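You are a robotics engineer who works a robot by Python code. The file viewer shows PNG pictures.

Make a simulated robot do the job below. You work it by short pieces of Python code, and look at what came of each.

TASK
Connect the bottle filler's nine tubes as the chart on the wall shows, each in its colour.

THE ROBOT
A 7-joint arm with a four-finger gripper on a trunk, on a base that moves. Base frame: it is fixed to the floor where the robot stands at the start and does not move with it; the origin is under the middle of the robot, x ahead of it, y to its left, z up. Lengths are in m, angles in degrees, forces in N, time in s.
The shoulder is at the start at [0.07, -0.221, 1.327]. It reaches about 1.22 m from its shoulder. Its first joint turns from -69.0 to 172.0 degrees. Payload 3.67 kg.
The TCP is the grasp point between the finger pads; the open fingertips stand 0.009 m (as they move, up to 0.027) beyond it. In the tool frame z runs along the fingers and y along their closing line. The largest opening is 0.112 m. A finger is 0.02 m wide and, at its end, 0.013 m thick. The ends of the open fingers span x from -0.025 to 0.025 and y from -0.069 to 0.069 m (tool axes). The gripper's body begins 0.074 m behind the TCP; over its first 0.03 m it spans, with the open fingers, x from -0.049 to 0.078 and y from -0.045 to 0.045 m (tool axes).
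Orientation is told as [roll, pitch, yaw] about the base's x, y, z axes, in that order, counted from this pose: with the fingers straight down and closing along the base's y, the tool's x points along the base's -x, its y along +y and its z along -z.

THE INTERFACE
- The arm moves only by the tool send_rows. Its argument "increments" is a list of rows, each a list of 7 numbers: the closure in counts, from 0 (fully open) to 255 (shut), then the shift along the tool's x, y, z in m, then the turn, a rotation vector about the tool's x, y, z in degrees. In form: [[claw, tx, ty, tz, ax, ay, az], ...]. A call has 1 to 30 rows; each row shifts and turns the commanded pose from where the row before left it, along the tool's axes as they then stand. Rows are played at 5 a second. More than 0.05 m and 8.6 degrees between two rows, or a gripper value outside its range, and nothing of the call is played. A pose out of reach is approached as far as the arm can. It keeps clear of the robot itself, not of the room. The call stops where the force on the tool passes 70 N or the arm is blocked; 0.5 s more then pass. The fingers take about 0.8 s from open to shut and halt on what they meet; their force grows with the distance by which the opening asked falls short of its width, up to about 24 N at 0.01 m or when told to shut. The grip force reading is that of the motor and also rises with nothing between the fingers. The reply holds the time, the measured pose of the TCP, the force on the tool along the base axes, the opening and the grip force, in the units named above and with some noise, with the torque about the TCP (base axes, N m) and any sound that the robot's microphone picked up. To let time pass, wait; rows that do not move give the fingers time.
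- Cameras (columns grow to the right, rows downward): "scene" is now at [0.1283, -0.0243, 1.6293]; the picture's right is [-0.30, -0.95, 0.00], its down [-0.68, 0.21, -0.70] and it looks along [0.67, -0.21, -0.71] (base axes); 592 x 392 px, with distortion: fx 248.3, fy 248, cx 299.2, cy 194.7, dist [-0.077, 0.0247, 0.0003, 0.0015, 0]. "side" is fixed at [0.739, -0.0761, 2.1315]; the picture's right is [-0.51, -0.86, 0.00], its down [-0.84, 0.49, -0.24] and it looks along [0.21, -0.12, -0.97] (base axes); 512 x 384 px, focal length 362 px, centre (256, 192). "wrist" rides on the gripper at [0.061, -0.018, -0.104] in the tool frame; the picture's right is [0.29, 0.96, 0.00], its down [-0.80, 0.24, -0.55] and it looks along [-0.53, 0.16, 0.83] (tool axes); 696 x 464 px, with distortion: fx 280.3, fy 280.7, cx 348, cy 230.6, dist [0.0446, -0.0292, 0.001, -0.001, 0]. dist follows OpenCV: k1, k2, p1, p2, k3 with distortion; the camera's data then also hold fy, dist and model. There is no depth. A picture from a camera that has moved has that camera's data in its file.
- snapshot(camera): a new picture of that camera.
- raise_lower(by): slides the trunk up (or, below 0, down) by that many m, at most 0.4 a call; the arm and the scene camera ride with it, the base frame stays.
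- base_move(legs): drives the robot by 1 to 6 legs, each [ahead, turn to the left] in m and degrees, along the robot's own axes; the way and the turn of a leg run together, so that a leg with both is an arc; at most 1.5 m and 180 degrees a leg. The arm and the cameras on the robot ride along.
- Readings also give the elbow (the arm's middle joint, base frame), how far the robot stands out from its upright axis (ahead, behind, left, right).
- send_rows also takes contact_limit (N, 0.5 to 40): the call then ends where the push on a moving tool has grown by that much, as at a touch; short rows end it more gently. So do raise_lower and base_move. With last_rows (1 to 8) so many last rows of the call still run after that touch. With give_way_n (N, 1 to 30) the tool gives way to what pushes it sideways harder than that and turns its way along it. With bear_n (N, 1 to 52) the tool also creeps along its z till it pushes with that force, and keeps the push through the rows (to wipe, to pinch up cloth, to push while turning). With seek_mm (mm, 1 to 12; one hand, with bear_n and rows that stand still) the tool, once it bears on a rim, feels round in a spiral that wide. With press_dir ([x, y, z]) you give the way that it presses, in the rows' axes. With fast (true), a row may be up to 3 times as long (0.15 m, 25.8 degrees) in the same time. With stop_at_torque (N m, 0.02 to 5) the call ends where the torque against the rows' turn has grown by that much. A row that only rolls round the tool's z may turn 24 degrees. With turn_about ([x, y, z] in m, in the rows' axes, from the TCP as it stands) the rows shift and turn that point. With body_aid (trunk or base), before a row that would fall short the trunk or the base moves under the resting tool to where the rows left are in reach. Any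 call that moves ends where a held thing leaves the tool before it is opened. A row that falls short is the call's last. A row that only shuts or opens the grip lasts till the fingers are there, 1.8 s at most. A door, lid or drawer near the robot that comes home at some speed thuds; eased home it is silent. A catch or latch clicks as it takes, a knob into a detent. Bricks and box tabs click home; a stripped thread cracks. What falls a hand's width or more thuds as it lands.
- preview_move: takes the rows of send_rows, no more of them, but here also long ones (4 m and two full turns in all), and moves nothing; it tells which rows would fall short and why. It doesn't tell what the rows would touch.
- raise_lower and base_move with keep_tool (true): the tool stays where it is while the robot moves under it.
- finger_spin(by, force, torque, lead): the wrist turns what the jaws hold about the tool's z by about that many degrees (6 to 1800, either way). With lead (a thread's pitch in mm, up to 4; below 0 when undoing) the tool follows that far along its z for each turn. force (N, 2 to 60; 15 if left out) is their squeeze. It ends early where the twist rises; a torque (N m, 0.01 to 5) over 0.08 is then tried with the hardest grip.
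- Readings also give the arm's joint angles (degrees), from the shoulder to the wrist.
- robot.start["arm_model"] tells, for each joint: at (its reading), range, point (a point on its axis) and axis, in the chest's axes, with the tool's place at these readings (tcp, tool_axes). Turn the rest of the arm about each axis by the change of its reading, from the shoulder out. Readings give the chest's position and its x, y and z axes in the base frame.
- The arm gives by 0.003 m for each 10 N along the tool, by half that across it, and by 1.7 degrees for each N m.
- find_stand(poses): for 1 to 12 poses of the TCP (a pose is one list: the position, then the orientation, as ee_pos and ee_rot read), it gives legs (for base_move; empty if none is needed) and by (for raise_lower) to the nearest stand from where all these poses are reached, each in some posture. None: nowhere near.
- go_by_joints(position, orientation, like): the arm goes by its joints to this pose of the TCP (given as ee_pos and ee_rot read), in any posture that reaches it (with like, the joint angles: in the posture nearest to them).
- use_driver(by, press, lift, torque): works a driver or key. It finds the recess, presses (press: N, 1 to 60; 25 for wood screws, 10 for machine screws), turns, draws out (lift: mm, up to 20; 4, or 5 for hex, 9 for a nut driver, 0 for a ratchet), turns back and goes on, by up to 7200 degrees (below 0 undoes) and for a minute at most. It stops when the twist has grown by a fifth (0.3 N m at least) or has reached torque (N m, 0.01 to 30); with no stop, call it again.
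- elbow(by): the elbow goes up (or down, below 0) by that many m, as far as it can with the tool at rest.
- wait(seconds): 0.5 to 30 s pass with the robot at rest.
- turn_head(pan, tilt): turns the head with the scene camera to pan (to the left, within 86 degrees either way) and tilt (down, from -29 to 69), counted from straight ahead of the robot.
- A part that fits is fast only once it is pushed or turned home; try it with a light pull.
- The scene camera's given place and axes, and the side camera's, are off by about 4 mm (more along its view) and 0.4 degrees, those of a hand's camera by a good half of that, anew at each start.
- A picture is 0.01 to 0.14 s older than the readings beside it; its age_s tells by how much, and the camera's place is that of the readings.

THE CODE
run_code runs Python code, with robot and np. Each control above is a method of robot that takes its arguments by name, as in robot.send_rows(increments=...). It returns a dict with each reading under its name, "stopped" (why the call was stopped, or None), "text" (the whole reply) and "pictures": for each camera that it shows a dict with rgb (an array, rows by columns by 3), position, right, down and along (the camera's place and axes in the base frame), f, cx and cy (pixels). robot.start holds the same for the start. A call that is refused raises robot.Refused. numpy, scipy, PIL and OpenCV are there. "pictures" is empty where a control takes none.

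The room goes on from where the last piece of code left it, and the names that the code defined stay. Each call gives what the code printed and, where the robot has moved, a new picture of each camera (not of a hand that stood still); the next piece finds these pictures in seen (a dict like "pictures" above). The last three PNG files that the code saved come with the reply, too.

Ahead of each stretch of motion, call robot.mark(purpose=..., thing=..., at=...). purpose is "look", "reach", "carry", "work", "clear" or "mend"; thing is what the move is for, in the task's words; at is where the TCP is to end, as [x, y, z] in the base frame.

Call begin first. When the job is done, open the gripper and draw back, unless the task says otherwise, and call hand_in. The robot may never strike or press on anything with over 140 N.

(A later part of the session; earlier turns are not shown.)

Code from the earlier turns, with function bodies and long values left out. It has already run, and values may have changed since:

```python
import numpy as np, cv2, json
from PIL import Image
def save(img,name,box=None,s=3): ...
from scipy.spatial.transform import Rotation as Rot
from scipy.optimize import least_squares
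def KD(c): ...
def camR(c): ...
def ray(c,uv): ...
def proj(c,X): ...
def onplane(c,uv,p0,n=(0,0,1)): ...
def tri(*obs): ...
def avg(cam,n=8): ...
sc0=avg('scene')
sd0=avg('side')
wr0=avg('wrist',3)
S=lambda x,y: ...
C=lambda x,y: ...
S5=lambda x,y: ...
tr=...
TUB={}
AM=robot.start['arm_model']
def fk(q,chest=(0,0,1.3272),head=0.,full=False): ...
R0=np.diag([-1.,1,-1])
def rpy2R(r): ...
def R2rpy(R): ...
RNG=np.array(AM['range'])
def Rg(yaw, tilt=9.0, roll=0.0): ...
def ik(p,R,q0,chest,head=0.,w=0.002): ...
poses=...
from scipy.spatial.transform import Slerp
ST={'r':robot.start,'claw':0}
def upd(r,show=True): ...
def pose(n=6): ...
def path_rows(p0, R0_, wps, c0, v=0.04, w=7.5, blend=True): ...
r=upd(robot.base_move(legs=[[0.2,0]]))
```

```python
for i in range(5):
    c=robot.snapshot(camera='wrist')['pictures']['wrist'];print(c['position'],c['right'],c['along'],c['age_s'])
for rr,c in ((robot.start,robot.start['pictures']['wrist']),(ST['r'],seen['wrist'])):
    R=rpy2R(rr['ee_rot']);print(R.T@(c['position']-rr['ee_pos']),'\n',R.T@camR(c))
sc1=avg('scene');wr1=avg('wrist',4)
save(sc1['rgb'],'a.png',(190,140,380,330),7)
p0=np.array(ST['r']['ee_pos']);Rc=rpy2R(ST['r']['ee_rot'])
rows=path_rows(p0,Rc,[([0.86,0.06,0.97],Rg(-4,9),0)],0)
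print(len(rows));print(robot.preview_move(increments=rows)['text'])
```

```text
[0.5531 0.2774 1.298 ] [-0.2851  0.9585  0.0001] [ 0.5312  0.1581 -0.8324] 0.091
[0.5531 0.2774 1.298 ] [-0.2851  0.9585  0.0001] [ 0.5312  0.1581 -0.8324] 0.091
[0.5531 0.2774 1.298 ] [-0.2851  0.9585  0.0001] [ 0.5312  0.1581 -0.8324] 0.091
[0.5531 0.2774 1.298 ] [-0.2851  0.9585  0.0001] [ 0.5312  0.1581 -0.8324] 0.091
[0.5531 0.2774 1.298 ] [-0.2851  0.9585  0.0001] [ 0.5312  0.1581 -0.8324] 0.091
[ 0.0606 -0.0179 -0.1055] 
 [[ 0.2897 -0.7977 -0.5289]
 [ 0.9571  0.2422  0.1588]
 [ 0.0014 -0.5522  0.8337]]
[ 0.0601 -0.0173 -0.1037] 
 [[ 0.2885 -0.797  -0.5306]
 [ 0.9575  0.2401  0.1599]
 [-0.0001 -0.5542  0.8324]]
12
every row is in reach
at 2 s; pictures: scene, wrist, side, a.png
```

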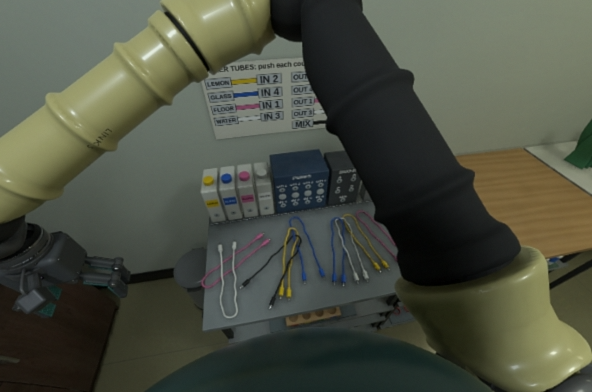

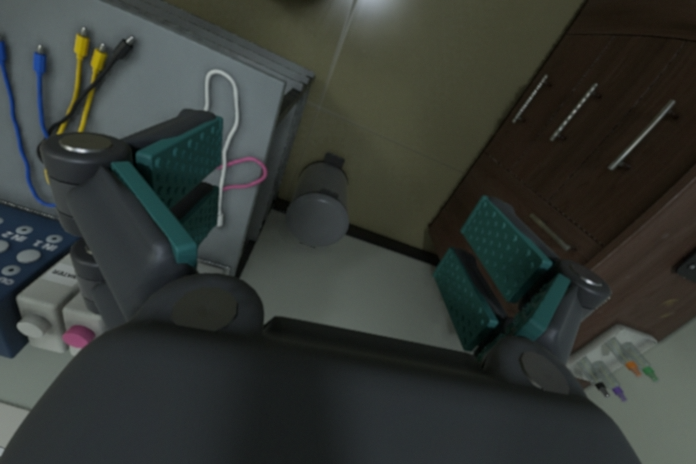

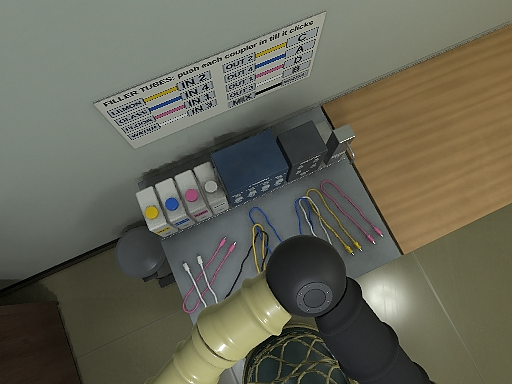

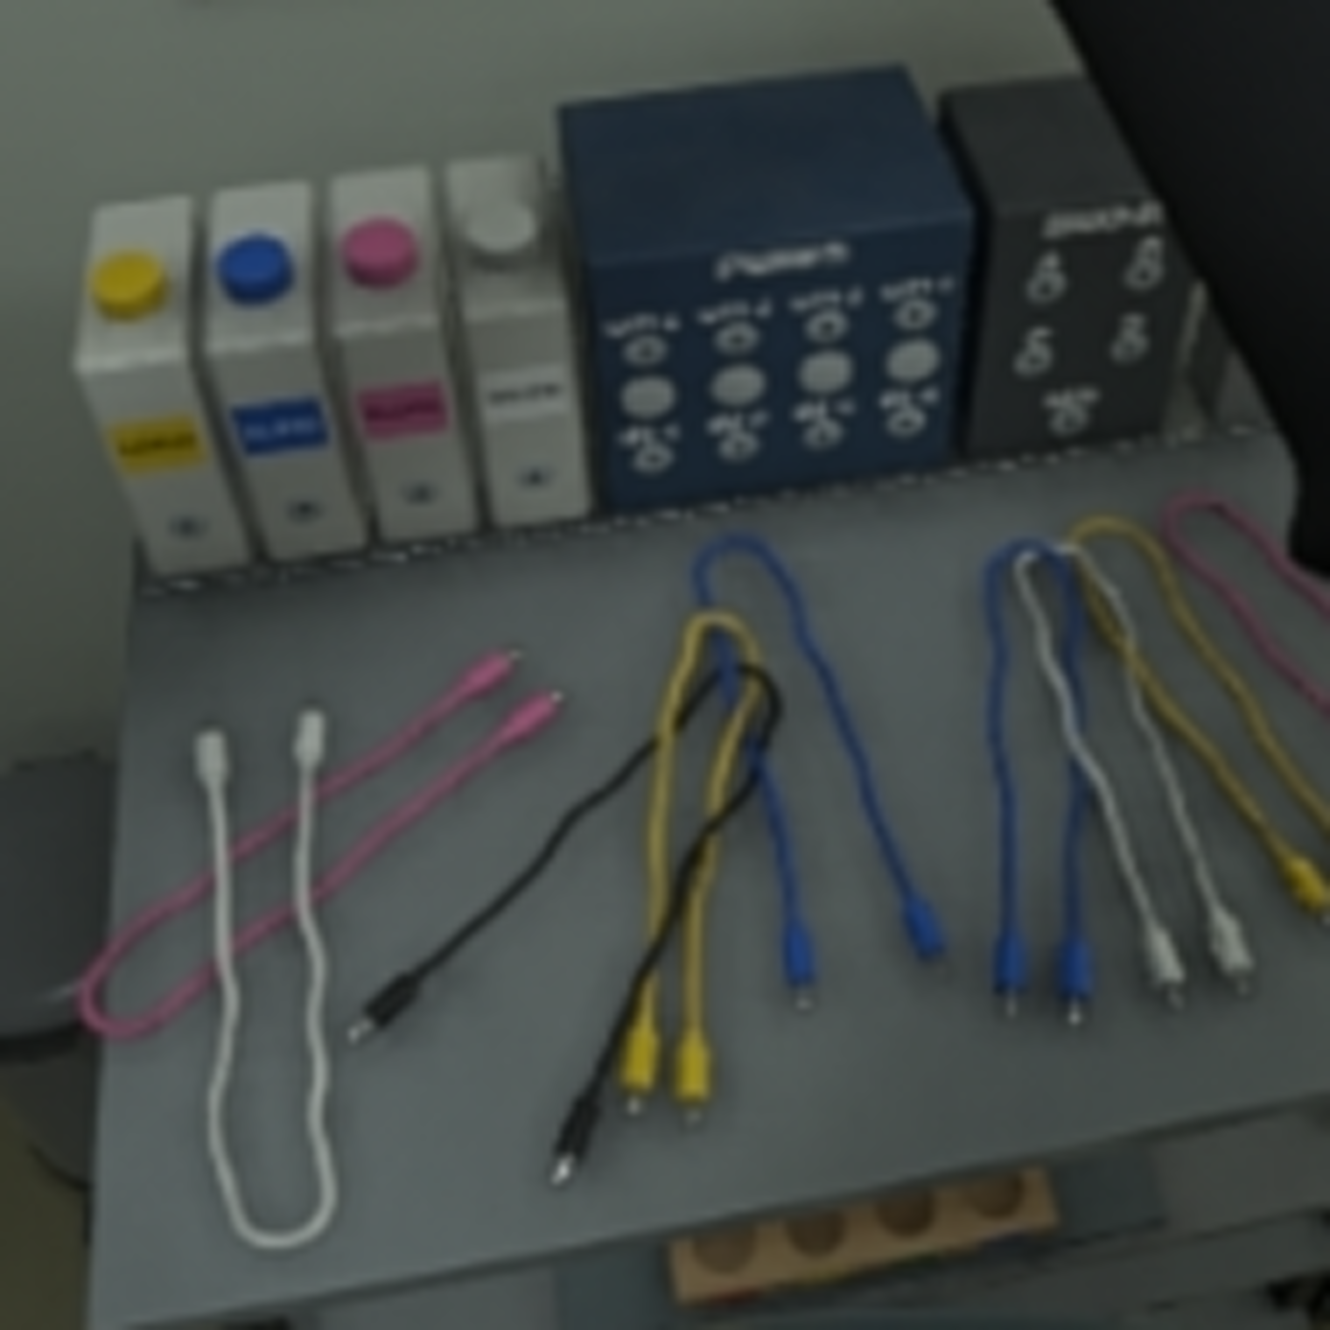

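```python
CAL=[]
def addcal(rr,c):
    R=rpy2R(rr['ee_rot']);CAL.append((R.T@(c['position']-rr['ee_pos']),R.T@camR(c)))
addcal(robot.start,robot.start['pictures']['wrist']);addcal(ST['r'],seen['wrist'])
def mount():
    return np.mean([a for a,b in CAL],0),Rot.from_matrix([b for a,b in CAL]).mean().as_matrix()
tc=np.array([0.0606,-0.0182,-0.1042]);Rtc=mount()[1]
def toolpose(c):
    R=camR(c)@Rtc.T;return c['position']-R@tc,R
def now():
    return toolpose(robot.snapshot(camera='wrist')['pictures']['wrist'])
def send(rows,show=True,**kw):
    for i in range(0,len(rows),30):
        r=robot.send_rows(increments=rows[i:i+30],**kw)
        ST['claw']=rows[min(i+29,len(rows)-1)][0]
        if r['stopped']: break
    upd(r,show)
    c=r['pictures'].get('wrist') or robot.snapshot(camera='wrist')['pictures']['wrist']
    addcal(r,c)
    return r
def go(wps,v=0.04,w=7.5,check=True,**kw):
    p0,Rc=now()
    rows=path_rows(p0,Rc,wps,ST['claw'],v,w)
    if check and len(rows)<=30:
        t=robot.preview_move(increments=rows)['text']
        if not t.startswith('every row'): print('PREVIEW',t);raise RuntimeError(t)
    r=send(rows,**kw)
    p,R=now();print('  err mm',(p-wps[-1][0])*1000,'deg',np.degrees(Rot.from_matrix(R@wps[-1][1].T).as_rotvec()))
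    return r
r=go([([0.86,0.06,0.97],Rg(-4,9),0)])
print(r['pictures'].keys(),r['elbow'],r['chest position'])
wr2=avg('wrist',4)
save(wr2['rgb'],'a.png',(0,0,696,400),2)
```

```text
pos [0.8584 0.0574 0.9703] rot [0.1, -8.7, -3.6] F [0.1, -1.1, 0.9] T [0.01, 0.03, 0.02] w 0.1119 0.2 q [110.1, 13.4, 50.3, 109.4, 88.9, 52.1, -84.1] stop None
  >> ["joints allow a turn about the tool's z of: [260.0, -80.0]"]
  err mm [ 0.2181 -3.5121 -0.36  ] deg [0.1377 0.2639 0.3867]
dict_keys([]) [0.7598, -0.3166, 1.4819] [0.2008, -0.0007, 1.3279]
at 5 s; pictures: scene, wrist, side, a.png
```

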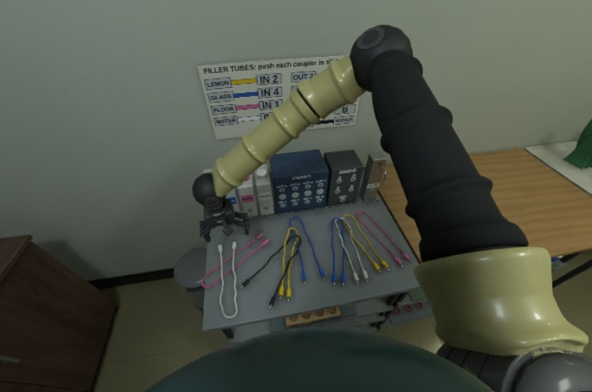

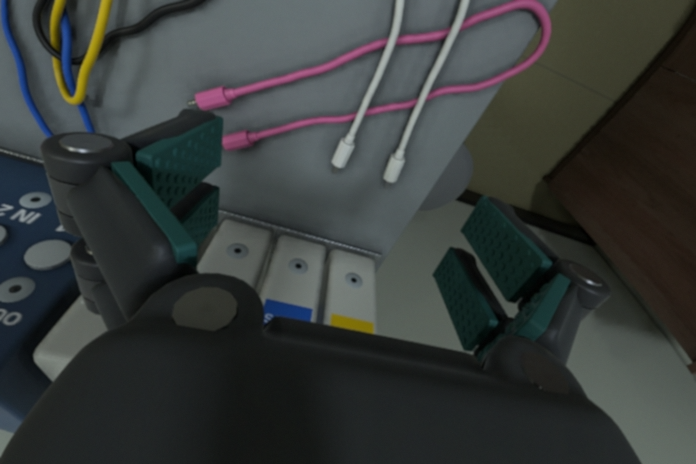

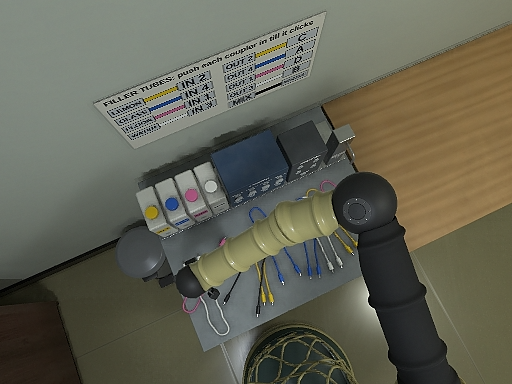

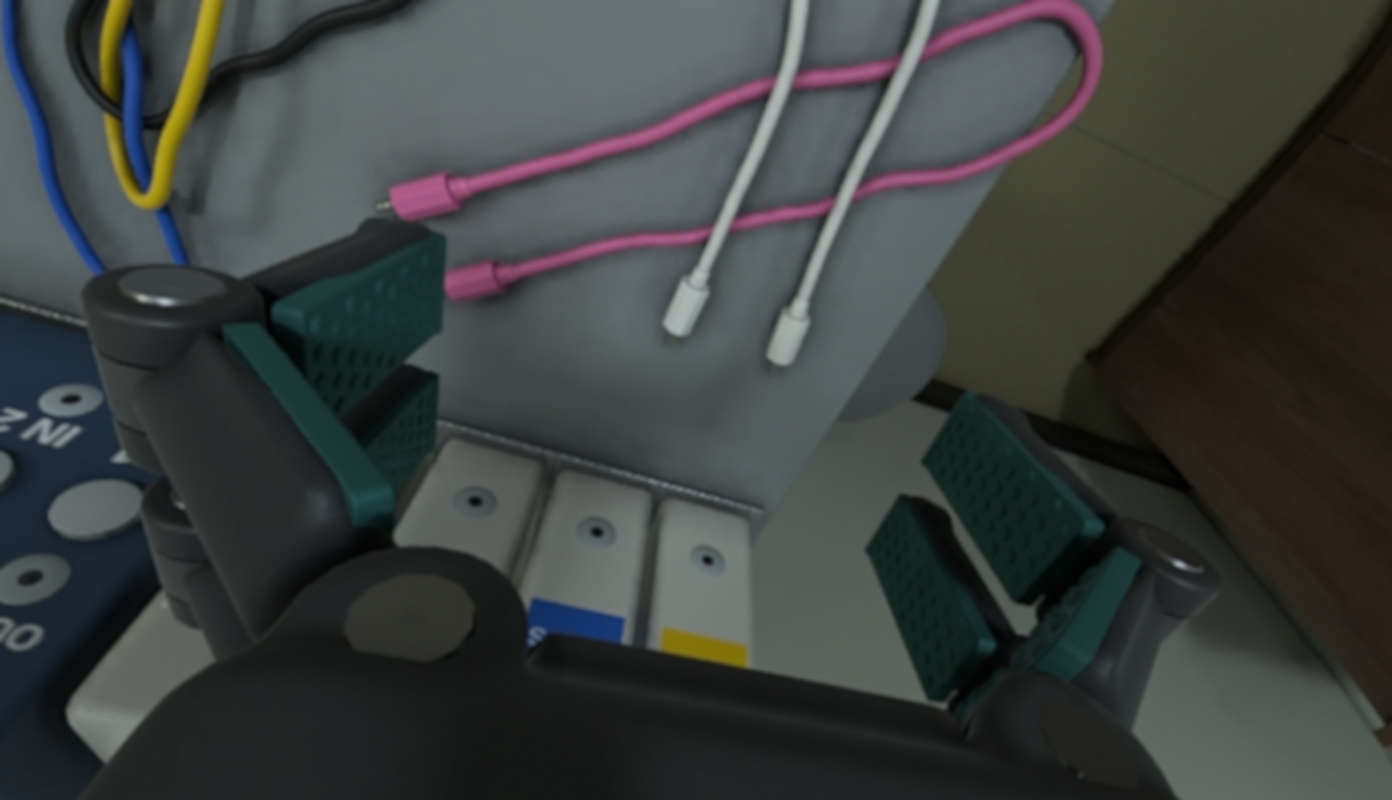

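```python
sc2=avg('scene');sd2=avg('side',3)
def zoom(c,name,box,s=6,grid=10,pts=None,gain=1.0):
    x0,y0,x1,y1=box
    img=np.clip(c['rgb'][y0:y1,x0:x1].astype(float)*gain,0,255).astype(np.uint8)
    img=cv2.resize(img,None,fx=s,fy=s,interpolation=cv2.INTER_CUBIC)
    if grid:
        for x in range((x0//grid+1)*grid,x1,grid):
            X=int((x-x0+.5)*s);cv2.line(img,(X,0),(X,8),(255,255,0),1)
            if x%(2*grid)==0: cv2.putText(img,str(x),(X-14,22),0,0.45,(255,255,0),1)
        for y in range((y0//grid+1)*grid,y1,grid):
            Y=int((y-y0+.5)*s);cv2.line(img,(0,Y),(8,Y),(255,255,0),1)
            if y%(2*grid)==0: cv2.putText(img,str(y),(10,Y+5),0,0.45,(255,255,0),1)
    if pts is not None:
        for p in np.atleast_2d(pts):
            if np.all(np.abs(p)<5000): cv2.drawMarker(img,(int(round((p[0]-x0+.5)*s-.5)),int(round((p[1]-y0+.5)*s-.5))),(255,0,0),cv2.MARKER_CROSS,7,1)
    if name: Image.fromarray(img).save(name)
    return img
def Z(box,s): return lambda x,y:((x+.5)/s-.5+box[0],(y+.5)/s-.5+box[1])
zoom(wr2,'a.png',(170,70,420,200),6,gain=1.3)
zoom(sc2,'b.png',(260,130,420,230),9,gain=1.5)
zoom(sc2,'c.png',(190,50,380,150),7,gain=1.3)
```

```text
at 5 s; pictures: a.png, b.png, c.png
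```

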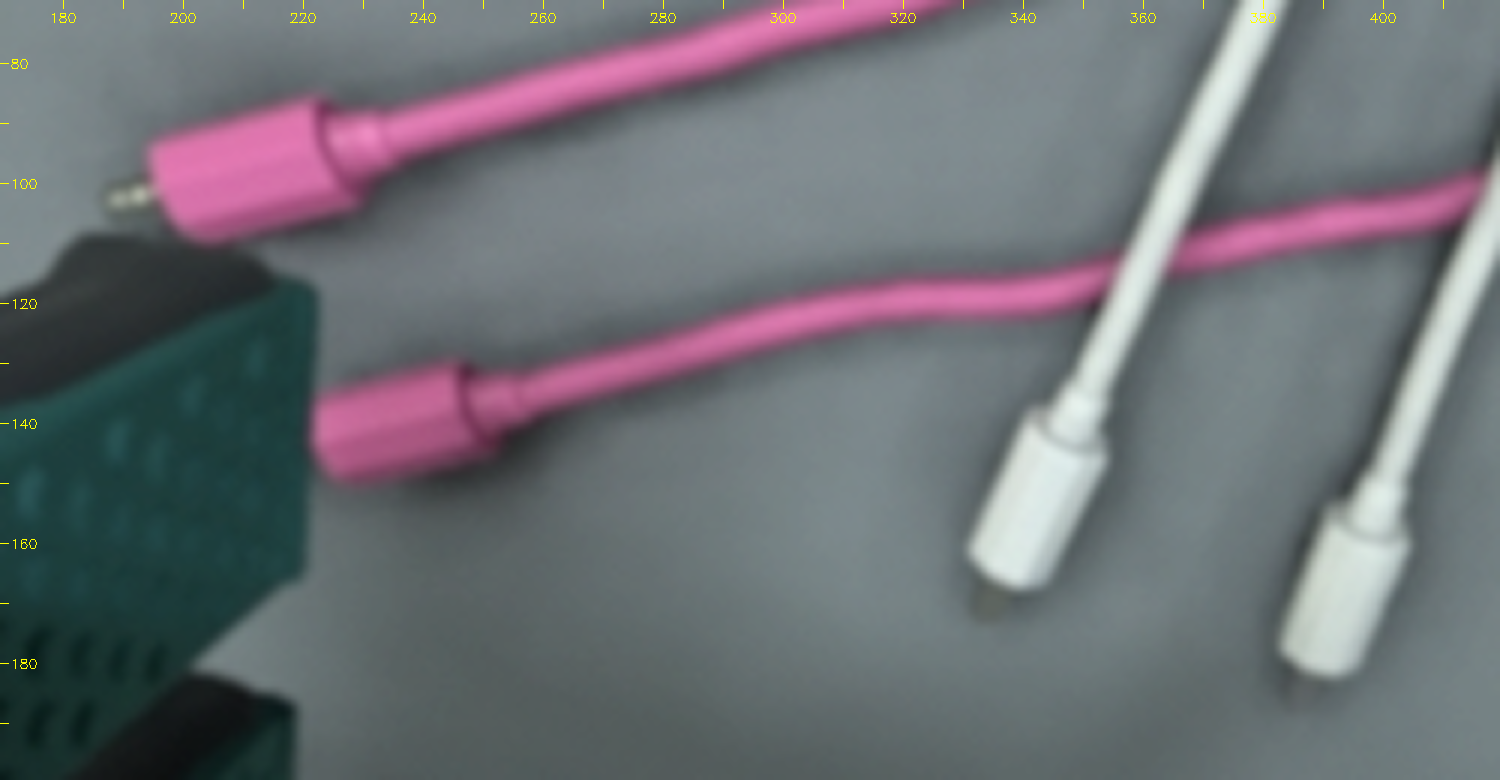

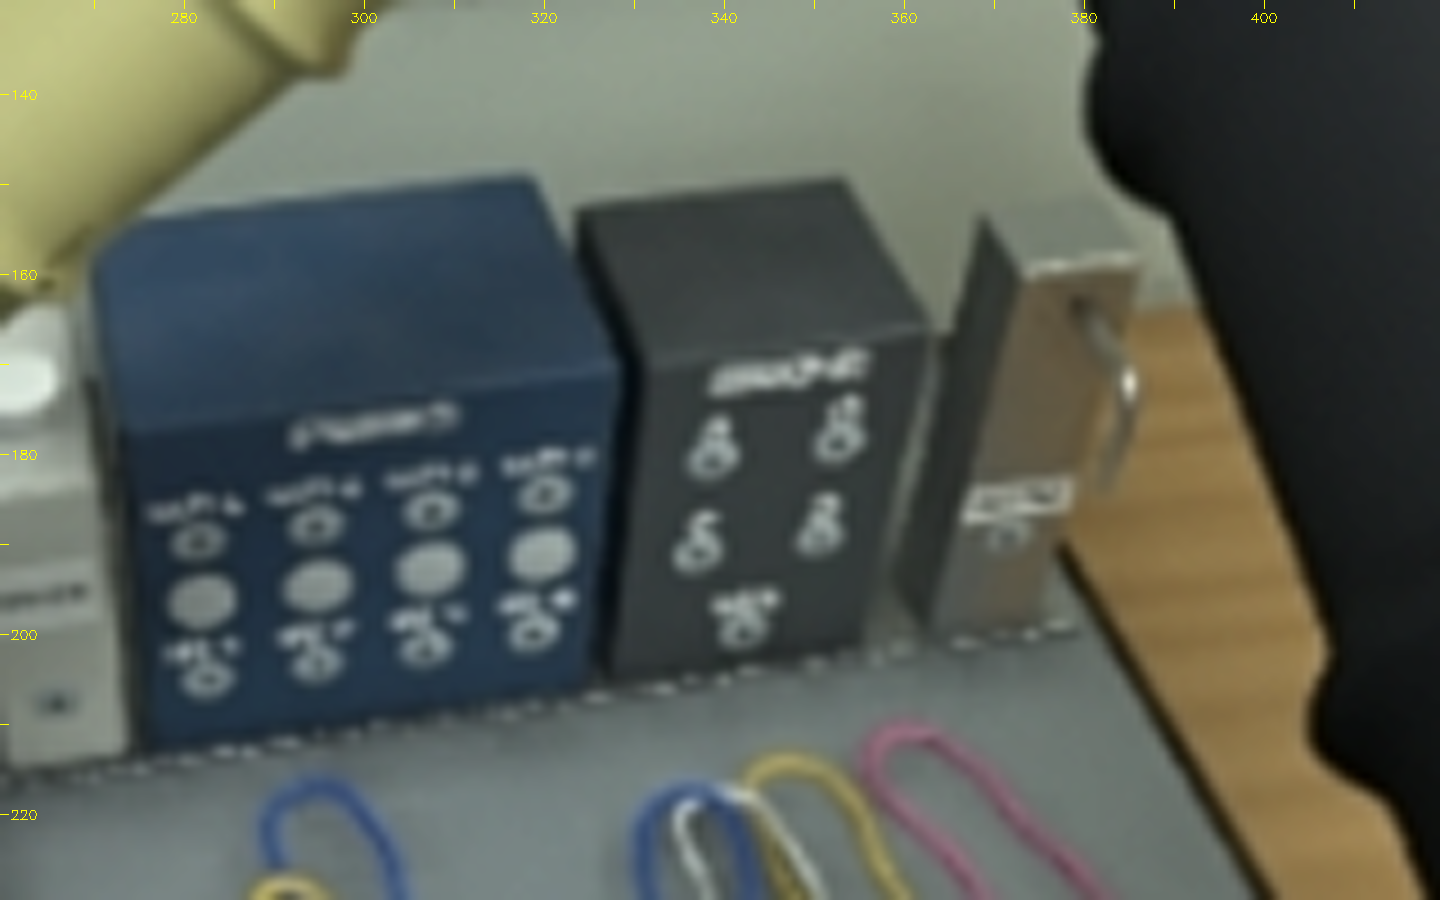

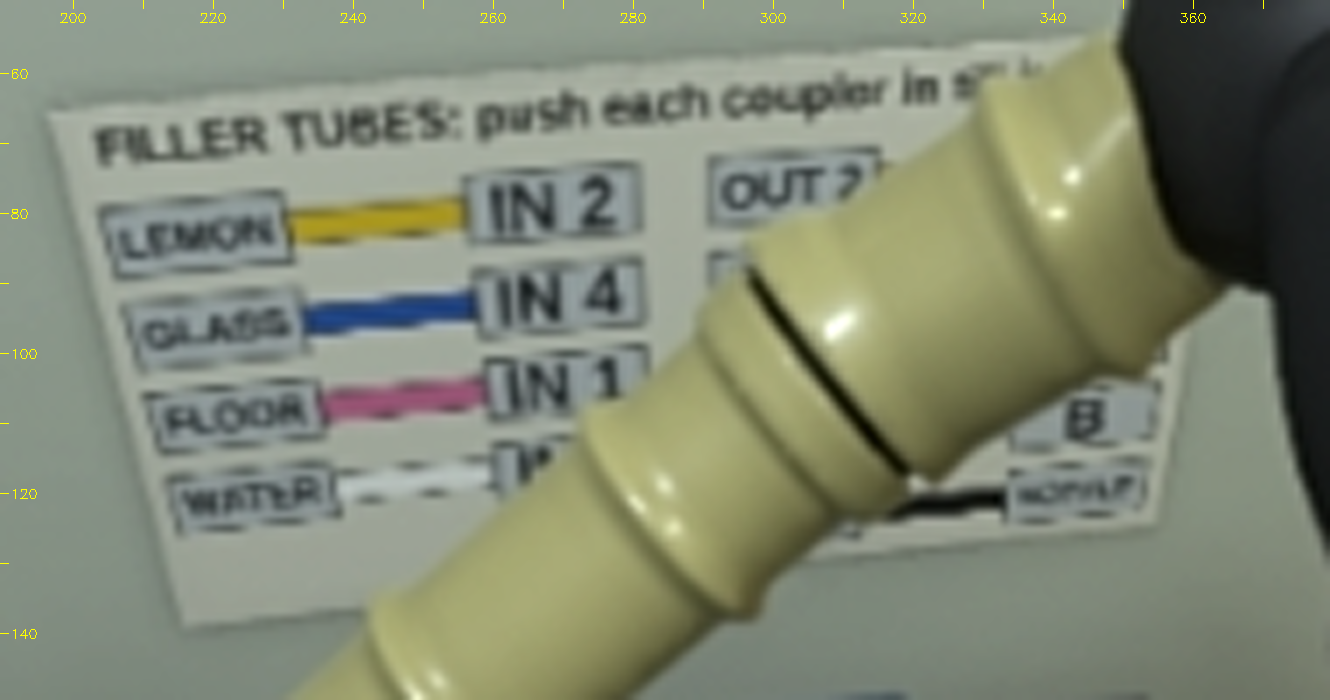

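```python
z=Z((170,70),6)
zc=0.8075
for n,p in {'pk tip':(107,200),'pk front':(172,192),'pk rear':(345,150),'collar end':(392,139),'side a':(235,120),'side b':(268,228),
 'w2 tip':(986,610),'w2 front':(1008,562),'w2 rear':(1066,440),'w2 collar':(1086,395),'w2 L':(998,480),'w2 R':(1076,518),'w1 front':(1321,655),'w1 rear':(1366,532)}.items():
    print(n,onplane(wr2,z(*p),zc))
z2=Z((0,0),2);zs=Z((190,140),7);zb=Z((260,130),9)
print('lemon',tri((wr2,z2(707,560)),(sc1,zs(186,525))))
print('glass',tri((wr2,z2(597,532)),(sc1,zs(304,510))))
print('floor',tri((wr2,z2(475,501)),(sc1,zs(421,492))))
print('IN2',tri((wr2,z2(71,399)),(sc1,zs(738,445)),(wr0,Z((0,100),4)(200,804))))
print('OUT2',tri((wr2,z2(31,578)),(sc1,zs(737,338)),(wr0,Z((0,100),4)(59,937))))
print('knob1',tri((wr2,z2(96,509)),(sc1,zs(648,397)),(wr0,Z((0,100),4)(221,906))))
print('w2',tri((wr2,z(1037,500)),(sc1,zs(311,735))),tri((wr2,z(1037,500)),(sd0,S(479,1037))))
print('pk',tri((wr2,z(255,171)),(sc1,zs(530,716))),tri((wr2,z(255,171)),(sd0,S5(561,738))))
print('nozzle top',tri((sc2,zb(1080,265)),(sd0,S5(1137,197))),'spout root',tri((sc2,zb(1078,305)),(sd0,S5(1140,218))),'bend',tri((sc2,zb(1128,380)),(sd0,S5(1168,277))),'end',tri((sc2,zb(1105,488)),(sd0,S5(1155,315))))
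```

```text
pk tip [ 0.9    -0.0869  0.8075]
pk front [ 0.8964 -0.0773  0.8075]
pk rear [ 0.8841 -0.0521  0.8075]
collar end [ 0.881  -0.0454  0.8075]
side a [ 0.8839 -0.0672  0.8075]
side b [ 0.8983 -0.064   0.8075]
w2 tip [0.934  0.0515 0.8075]
w2 front [0.9241 0.0534 0.8075]
w2 rear [0.9008 0.0581 0.8075]
w2 collar [0.8929 0.0595 0.8075]
w2 L [0.9101 0.0489 0.8075]
w2 R [0.9135 0.0627 0.8075]
w1 front [0.9281 0.1099 0.8075]
w1 rear [0.9042 0.1096 0.8075]
lemon (array([1.0655, 0.1072, 0.8361]), [0.0021, 0.0021])
glass (array([1.034 , 0.0358, 0.8578]), [0.0022, 0.0022])
floor (array([ 1.0257, -0.0314,  0.8589]), [0.0019, 0.0019])
IN2 (array([ 1.0067, -0.221 ,  0.8565]), [0.0015, 0.0033, 0.0035])
OUT2 (array([ 1.0452, -0.2292,  0.9217]), [0.0227, 0.0075, 0.0214])
knob1 (array([ 1.0092, -0.1687,  0.912 ]), [0.0013, 0.0033, 0.0037])
w2 (array([0.9043, 0.0559, 0.8223]), [0.0009, 0.0009]) (array([0.9134, 0.0572, 0.8052]), [0.0014, 0.0014])
pk (array([ 0.8866, -0.0615,  0.815 ]), [0.0006, 0.0006]) (array([ 0.8895, -0.0634,  0.8107]), [0.0006, 0.0006])
nozzle top (array([ 0.9774, -0.559 ,  1.0371]), [0.0006, 0.0006]) spout root (array([ 0.9678, -0.5576,  1.0226]), [0.0007, 0.0007]) bend (array([ 0.9251, -0.5563,  1.0142]), [0.0018, 0.0018]) end (array([ 0.9166, -0.5561,  0.9587]), [0.0008, 0.0008])
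at 5 s; pictures: none, as the robot has not moved
```

```python
def toolcam(c,t=None,R=None):
    d=dict(c);t=tc if t is None else t;R=Rtc if R is None else R
    d['position']=t;d['right'],d['down'],d['along']=R.T;return d
ct=toolcam(wr2)
pts=[(x,y,zz) for x in(0.025,0.005,-0.005,-0.025) for y in(-0.056,0.056) for zz in (0.009,)]
uv=proj(ct,pts);print(np.c_[pts,uv])
zoom(wr1,'a.png',(110,90,260,270),7,pts=uv,gain=2.0)
zoom(wr2,'b.png',(410,180,620,370),6,pts=uv,gain=2.5)
```

```text
[[  0.025   -0.056    0.009  225.0328 115.7478]
 [  0.025    0.056    0.009  485.4427 193.6745]
 [  0.005   -0.056    0.009  222.48   164.7022]
 [  0.005    0.056    0.009  462.3913 229.8312]
 [ -0.005   -0.056    0.009  221.3163 185.9337]
 [ -0.005    0.056    0.009  452.238  245.8236]
 [ -0.025   -0.056    0.009  219.1573 223.2851]
 [ -0.025    0.056    0.009  434.1569 274.4365]]
at 5 s; pictures: a.png, b.png
```

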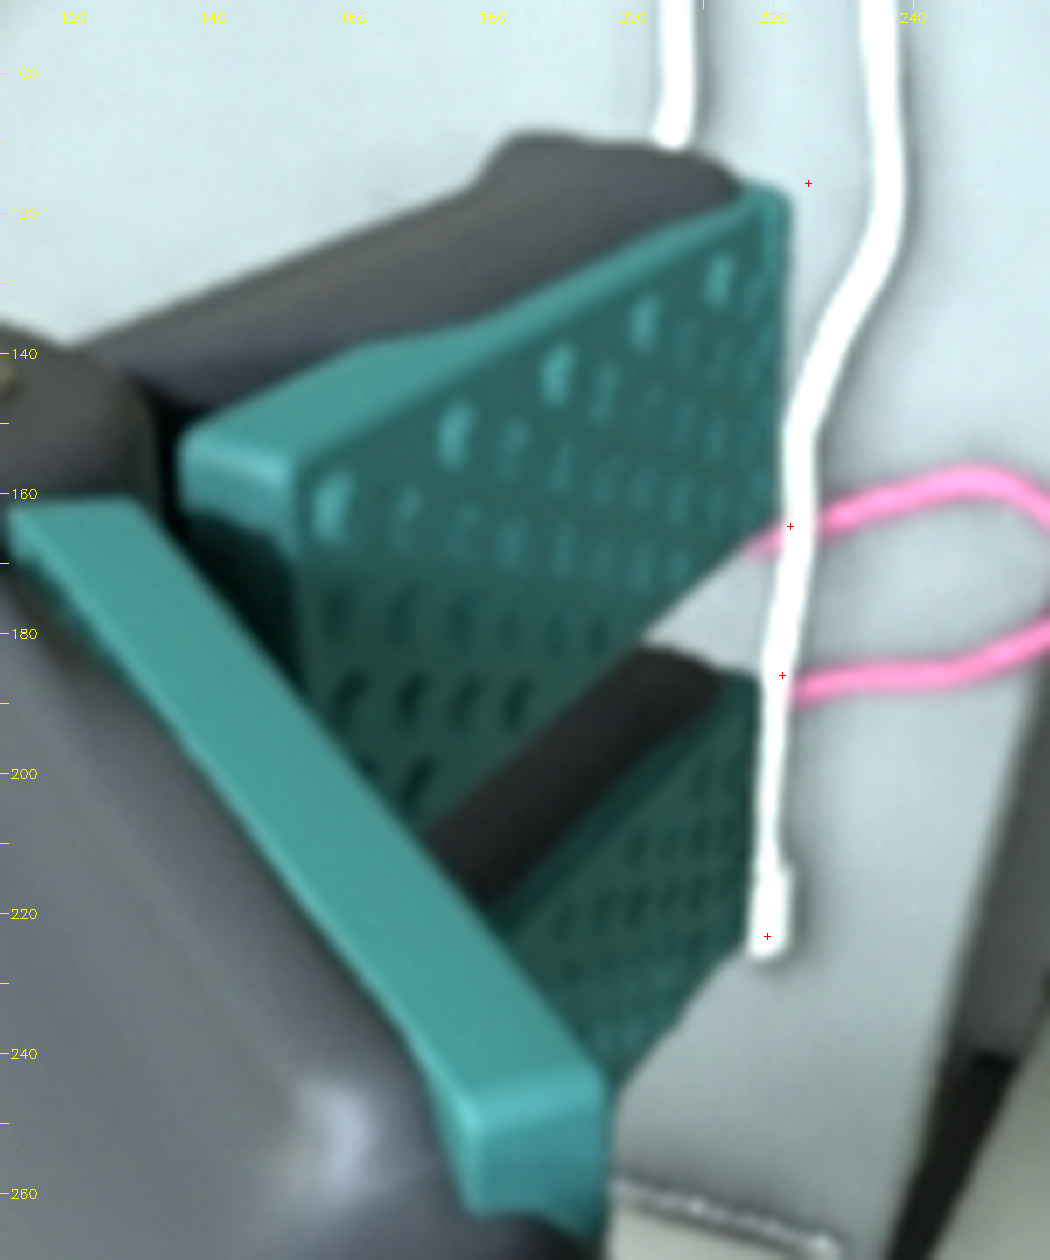

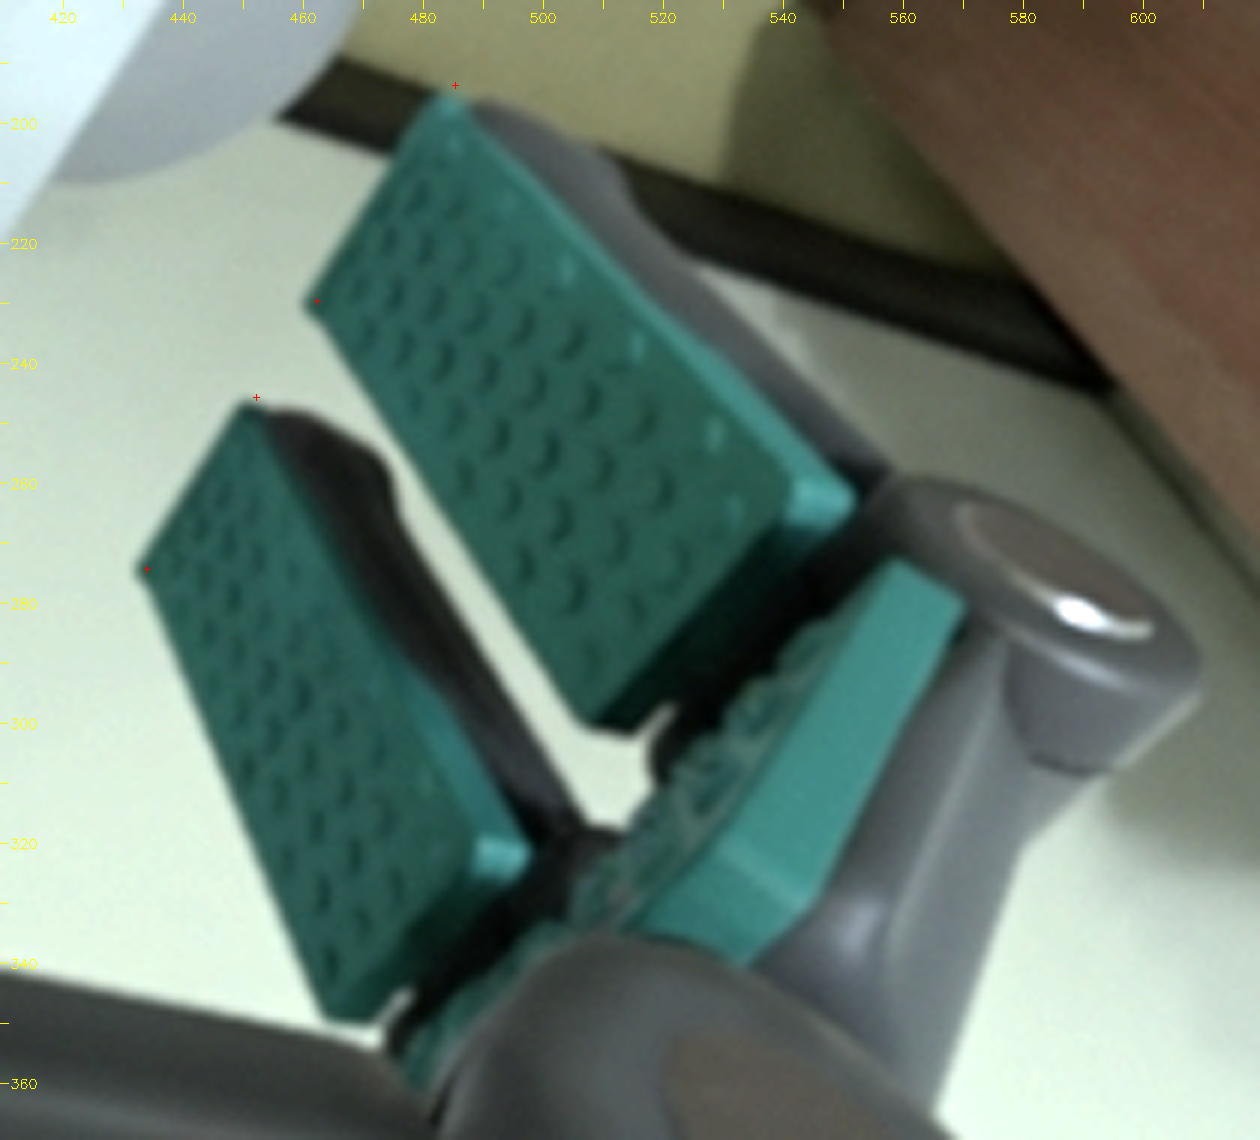

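```python
TILT=8.;ZT=0.800;RC=0.0073;FWD=0.0375
def dirv(yaw): return np.array([np.cos(np.radians(yaw)),np.sin(np.radians(yaw)),0])
def grasp_pose(sh,yaw,h=0.,fwd=None):
    p=np.array([sh[0],sh[1],0.])-dirv(yaw)*(FWD if fwd is None else fwd);p[2]=ZT+0.0302+h
    return p,Rg(yaw,TILT)
p,R=grasp_pose([0.9245,0.0535],-11.4,0.035)
r=go([(p,R,178)],v=0.03)
wr3=avg('wrist',4)
zoom(wr3,'a.png',(200,80,500,340),4,gain=1.3)
```

```text
pos [0.8854 0.063  0.8642] rot [-0.3, -8.2, -12.0] F [-0.6, -0.5, 0.5] T [0.04, -0.04, -0.05] w 0.033 0.0 q [101.5, 9.3, 46.7, 100.4, 85.1, 49.3, -76.8] stop None
  >> ["joints allow a turn about the tool's z of: [250.0, -90.0]"]
  err mm [-1.5722  2.2831 -0.3198] deg [-0.2959 -0.1827 -0.6185]
at 6 s; pictures: scene, wrist, side, a.png
```

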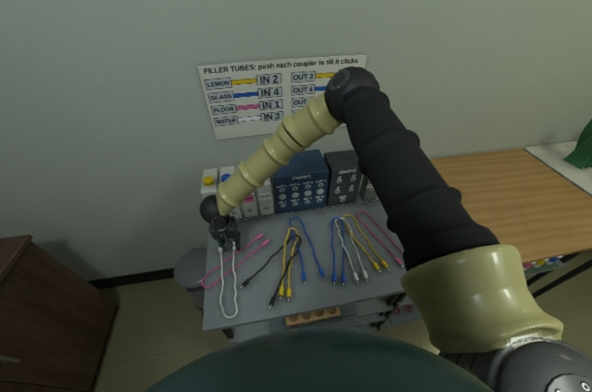

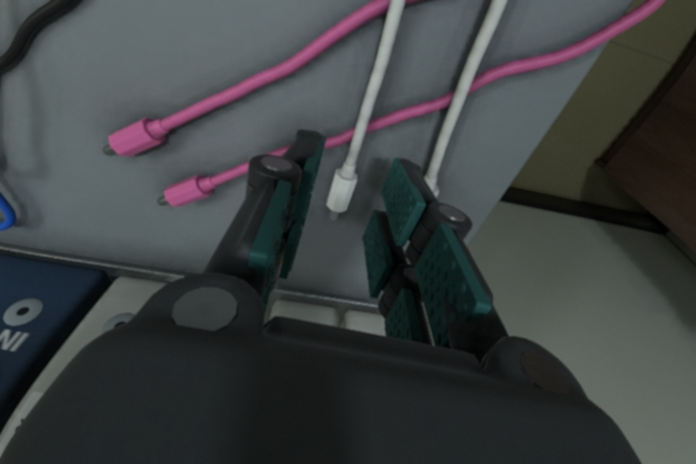

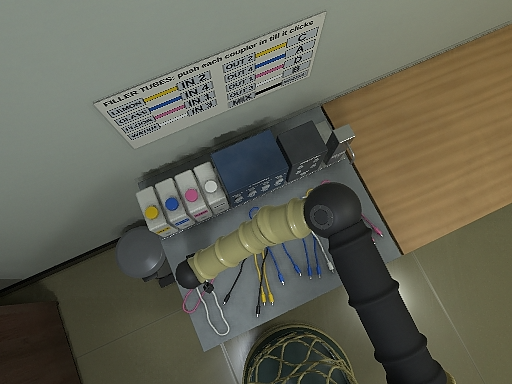

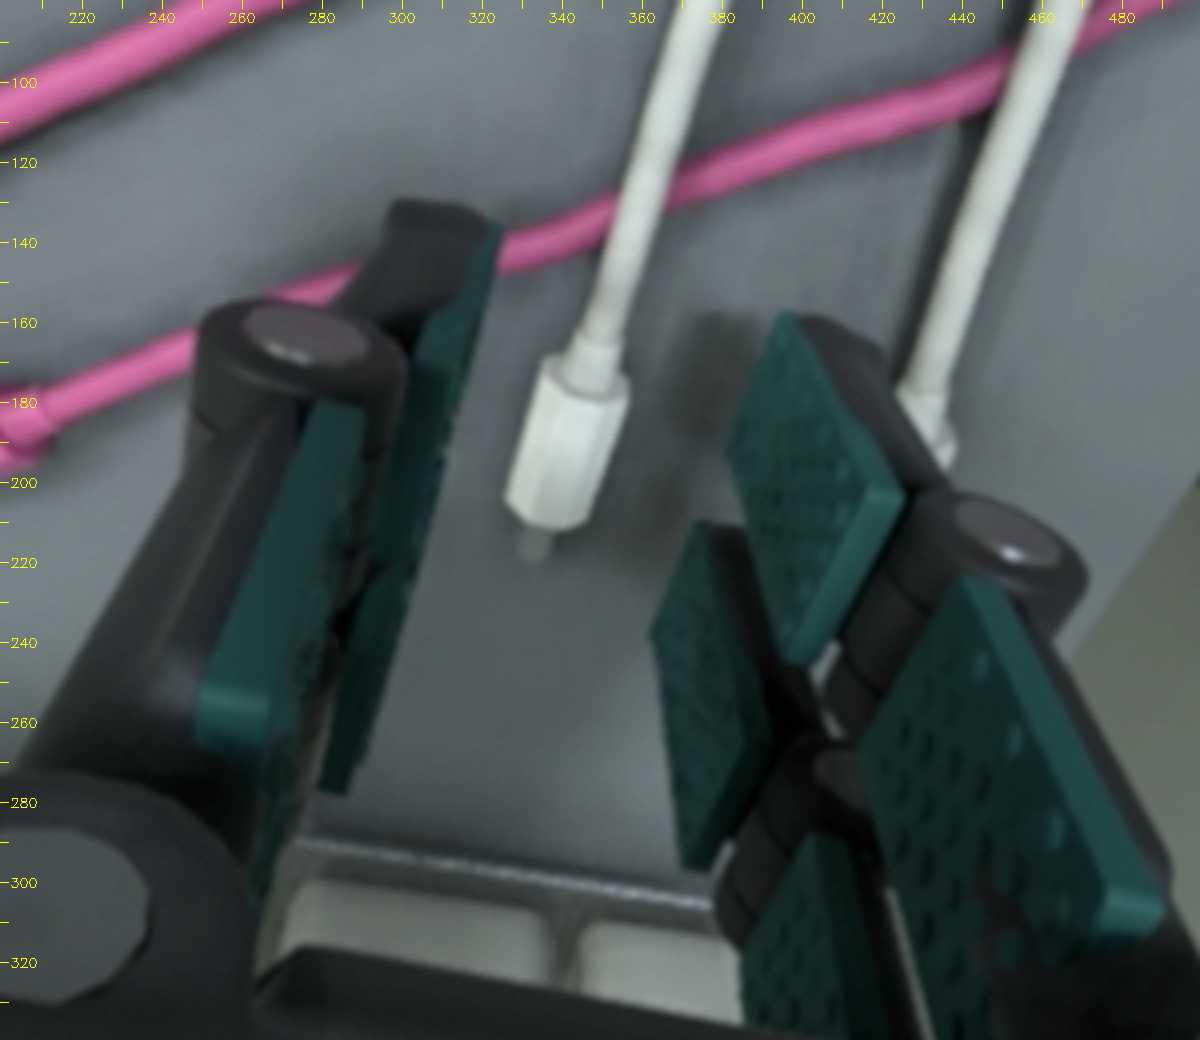

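```python
from scipy.optimize import minimize
from scipy.ndimage import map_coordinates, gaussian_filter
print('wr2 pose',toolpose(wr2)[0],'wr3',toolpose(wr3)[0],now()[0])
# mount correction from finger corners
obs=np.array([[222.9,116.3],[484.0,194.3],[220.8,165.0],[459.8,230.2],[219.3,186.4],[450.3,246.4],[217.2,224.0],[431.8,274.8]])
P3=np.array(pts)
def f(x):
    d=toolcam(wr2,tc+x[:3],Rtc@Rot.from_rotvec(x[3:6]).as_matrix())
    return np.r_[((proj(d,P3)-obs)/0.8).ravel(),x[:3]/0.0015,x[3:6]/np.radians(0.2)]
s=least_squares(f,np.zeros(6),x_scale=0.001);print(s.x[:3]*1000,np.degrees(s.x[3:]),s.fun[:16])
DM=s.x.copy()
def fix(c,dm=None):
    dm=DM if dm is None else dm
    p,R=toolpose(c);d=dict(c);d['position']=p+R@(tc+dm[:3]);d['right'],d['down'],d['along']=(R@Rtc@Rot.from_rotvec(dm[3:6]).as_matrix()).T;return d
def score(rgb,col):
    a=rgb.astype(float);r,g,b=a[...,0],a[...,1],a[...,2];s=a.sum(2)+25
    if col=='pink': return np.clip((r-g)/s/0.2,-.1,1)
    if col=='blue': return np.clip(((b-(r+g)/2)/s-0.03)/0.3,-.1,1)*np.clip((b-g)/s/0.1,0,1)
    if col=='yellow': return np.clip((((r+g)/2-b)/s)/0.33,-.1,1)
    if col=='white': return a.min(2)/100
    if col=='black': return -a.max(2)/70
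CL,CR=0.025,0.0075
def cframe(x):
    # x: shoulder xyz, yaw, pitch(up), roll  (deg)
    return np.array(x[:3]),Rot.from_euler('ZYX',[x[3],-x[4],x[5]],degrees=True).as_matrix()
def prism(x,L=None,R=None):
    L=L or CL;R=R or CR
    p,M=cframe(x);a=np.radians(22.5+45*np.arange(8));rr=R/np.cos(np.radians(22.5))
    ring=np.c_[np.zeros(8),rr*np.cos(a),rr*np.sin(a)]
    return np.vstack([ring,ring+[-L,0,0]])@M.T+p
def edge_score(c,sc,x,L=None,R=None,d=1.3,mask=None):
    L=L or CL
    uv=proj(c,prism(x,L,R)).astype(np.float32)
    h=cv2.convexHull(uv)[:,0].astype(float);cen=h.mean(0)
    p,M=cframe(x);ax=proj(c,[p-M[:,0]*L,p-M[:,0]*(L+0.02)]);wpx=0.0052*c['f']/np.linalg.norm(p-c['position'])
    Pn=[];Nn=[];Wt=[]
    for a,b in zip(h,np.roll(h,-1,0)):
        l=np.linalg.norm(b-a)
        if l<1e-3: continue
        n=np.array([b[1]-a[1],a[0]-b[0]])/l
        if n@(a-cen)<0:n=-n
        t=(np.arange(10)+.5)/10;Pn.append(a+np.outer(t,b-a));Nn.append(np.tile(n,(10,1)));Wt.append(np.full(10,l/10))
    Pn=np.vstack(Pn);Nn=np.vstack(Nn);Wt=np.concatenate(Wt)
    v=lambda Q:map_coordinates(sc,[Q[:,1],Q[:,0]],order=1,mode='nearest')
    g=v(Pn-d*Nn)-v(Pn+d*Nn)
    if mask is not None: Wt=Wt*(map_coordinates(mask,[Pn[:,1],Pn[:,0]],order=1,mode='nearest'))
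    return (np.clip(g,-.2,.7)*Wt).sum()/max(Wt.sum(),1e-6)
def drawc(c,x,name=None,s=6,m=45,gain=1.3,L=None,R=None):
    p,M=cframe(x);uv=proj(c,prism(x,L,R));cen=uv.mean(0).round().astype(int)
    x0=int(np.clip(cen[0]-m,0,c['rgb'].shape[1]-2*m));y0=int(np.clip(cen[1]-m,0,c['rgb'].shape[0]-2*m))
    return zoom(c,name,(x0,y0,x0+2*m,y0+2*m),s,pts=np.vstack([cv2.convexHull(uv.astype(np.float32))[:,0],proj(c,p+M[:,0]*0.011)]),gain=gain)
def fitc(cs,col,x0,free=(0,1,3),size=False):
    scs=[gaussian_filter(score(c['rgb'],col),0.6) for c in cs];x0=np.array(x0,float)
    st=np.array([.001,.001,.001,2,2,8])[list(free)];n=len(free)
    def un(v):
        x=x0.copy();x[list(free)]+=v[:n]*st
        return (x,CL+v[n]*.001,CR+v[n+1]*.0003) if size else (x,CL,CR)
    v=np.zeros(n+2*size)
    for d in (4,2,1.2):
        v=minimize(lambda v:-sum(edge_score(c,s_,*un(v),d=d) for c,s_ in zip(cs,scs)),v,method='Nelder-Mead',options=dict(initial_simplex=np.vstack([v,v+np.eye(len(v))*d/2]),xatol=.02,fatol=1e-4,maxfev=900)).x
    return un(v)+(sum(edge_score(c,s_,*un(v)) for c,s_ in zip(cs,scs))/len(cs),)
A,B=fix(wr2),fix(wr3)
xp=fitc([A,B],'pink',[0.8964,-0.0773,0.8075,-64,0,0],(0,1,2,3),True);print(xp)
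xw=fitc([A,B],'white',[0.9241,0.0534,0.8075,-11,0,0],(0,1,2,3),True);print(xw)
Image.fromarray(np.vstack([np.hstack([drawc(c,x[0],L=x[1],R=x[2]) for c in (A,B)]) for x in (xp,xw)])).save('a.png')
```

```text
wr2 pose [0.8602 0.0565 0.9696] wr3 [0.8862 0.0632 0.8649] [0.8862 0.0632 0.8649]
[0.4516 0.6219 0.0219] [-0.0013  0.067  -0.0348] [ 0.008   0.0137 -0.9278  0.0191 -0.396   0.2204  0.7244  0.1938  0.0944 -0.0322 -0.0002 -0.1243  0.1436 -0.4086  0.6807  0.0477]
(array([  0.8972,  -0.0778,   0.7999, -64.5866,   0.    ,   0.    ]), np.float64(0.026297665507544258), np.float64(0.007317049895484445), np.float64(0.4618950843978369))
(array([  0.9341,   0.0556,   0.7894, -11.3348,   0.    ,   0.    ]), np.float64(0.026563455778199713), np.float64(0.007565444804945342), np.float64(0.49390346483114894))
at 6 s; pictures: a.png
```

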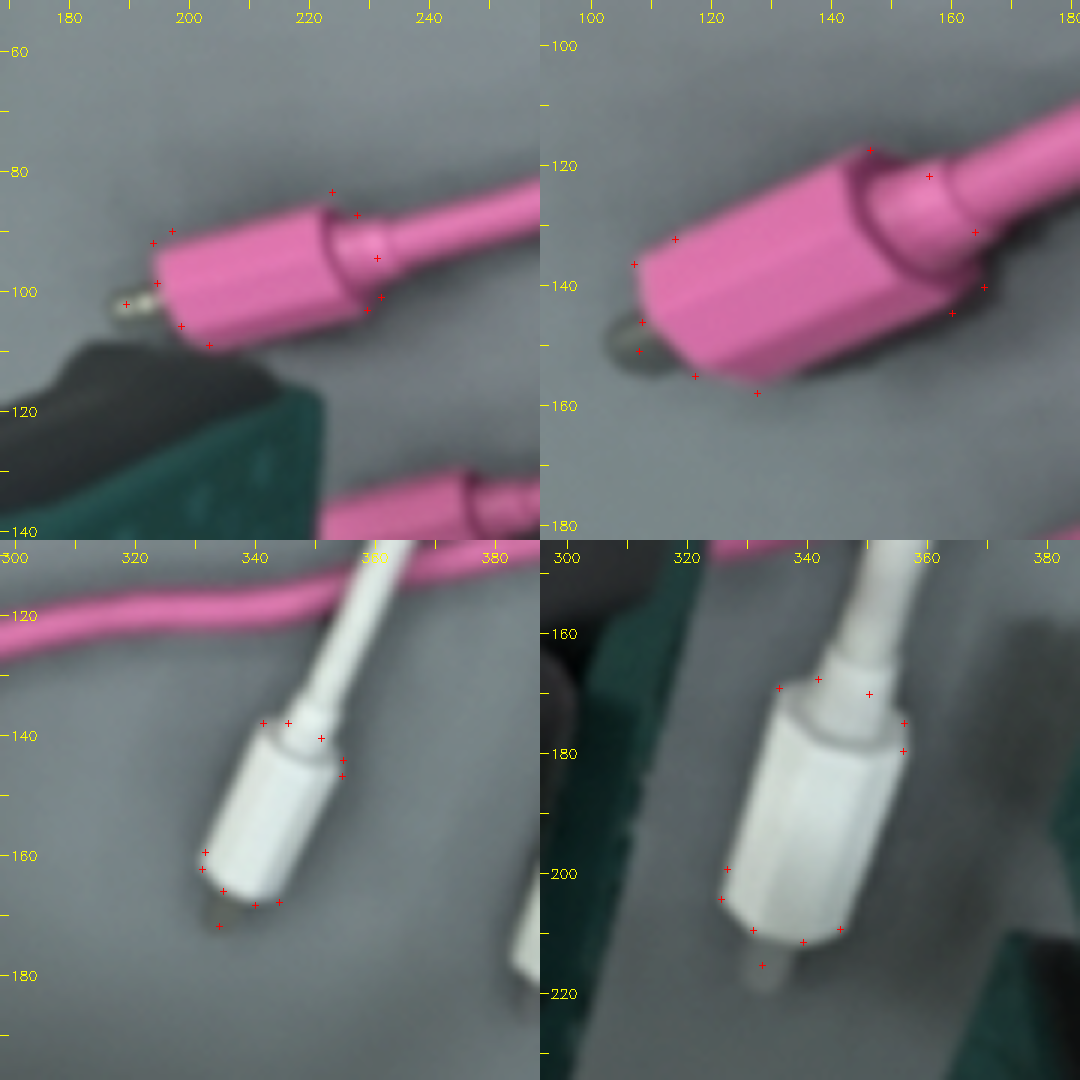

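```python
g0=cv2.cvtColor(wr3['rgb'],cv2.COLOR_RGB2GRAY).astype(np.float32)[:260,:250]
for i in range(3):
    r=robot.wait(seconds=0.5);c=robot.snapshot(camera='wrist')['pictures']['wrist'];p,R=toolpose(c);addcal(r,c)
    g=cv2.cvtColor(c['rgb'],cv2.COLOR_RGB2GRAY).astype(np.float32)[:260,:250]
    print(r['ee_pos'],r['ee_rot'],p,R2rpy(R),r['chest position'],r['chest axes'][0],r['robot x, y, heading'],r['contact_force'],np.round(cv2.phaseCorrelate(g0,g)[0],2))
print([a.round(4) for a,b in CAL])
```

```text
[0.8853, 0.063, 0.8644] [-0.3, -8.3, -11.9] [0.8861 0.0633 0.8651] [ -0.2462  -8.2529 -11.9717] [0.2008, -0.0003, 1.3279] [1.0, -0.0027, -0.0002] [0.2012, 0.0014, -0.2] [0.3, 0.4, -0.2] [0.53 1.07]
[0.8853, 0.063, 0.8644] [-0.3, -8.3, -11.9] [0.8861 0.0632 0.8651] [ -0.2443  -8.2527 -11.9769] [0.2007, -0.0003, 1.3279] [1.0, -0.0027, -0.0002] [0.2012, 0.0014, -0.2] [0.4, 0.2, 0.0] [0.74 1.2 ]
[0.8853, 0.063, 0.8644] [-0.3, -8.3, -11.9] [0.8861 0.0632 0.8651] [ -0.2443  -8.2527 -11.9769] [0.2007, -0.0003, 1.3279] [1.0, -0.0027, -0.0002] [0.2012, 0.0014, -0.2] [0.7, -0.1, -1.4] [0.57 1.03]
[array([ 0.0606, -0.0179, -0.1055]), array([ 0.0601, -0.0173, -0.1037]), array([ 0.0589, -0.019 , -0.1032]), array([ 0.0599, -0.018 , -0.1047]), array([ 0.0597, -0.0177, -0.1048]), array([ 0.0597, -0.0178, -0.1048]), array([ 0.0597, -0.0178, -0.1048])]
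at 8 s; pictures: scene, wrist, side
```

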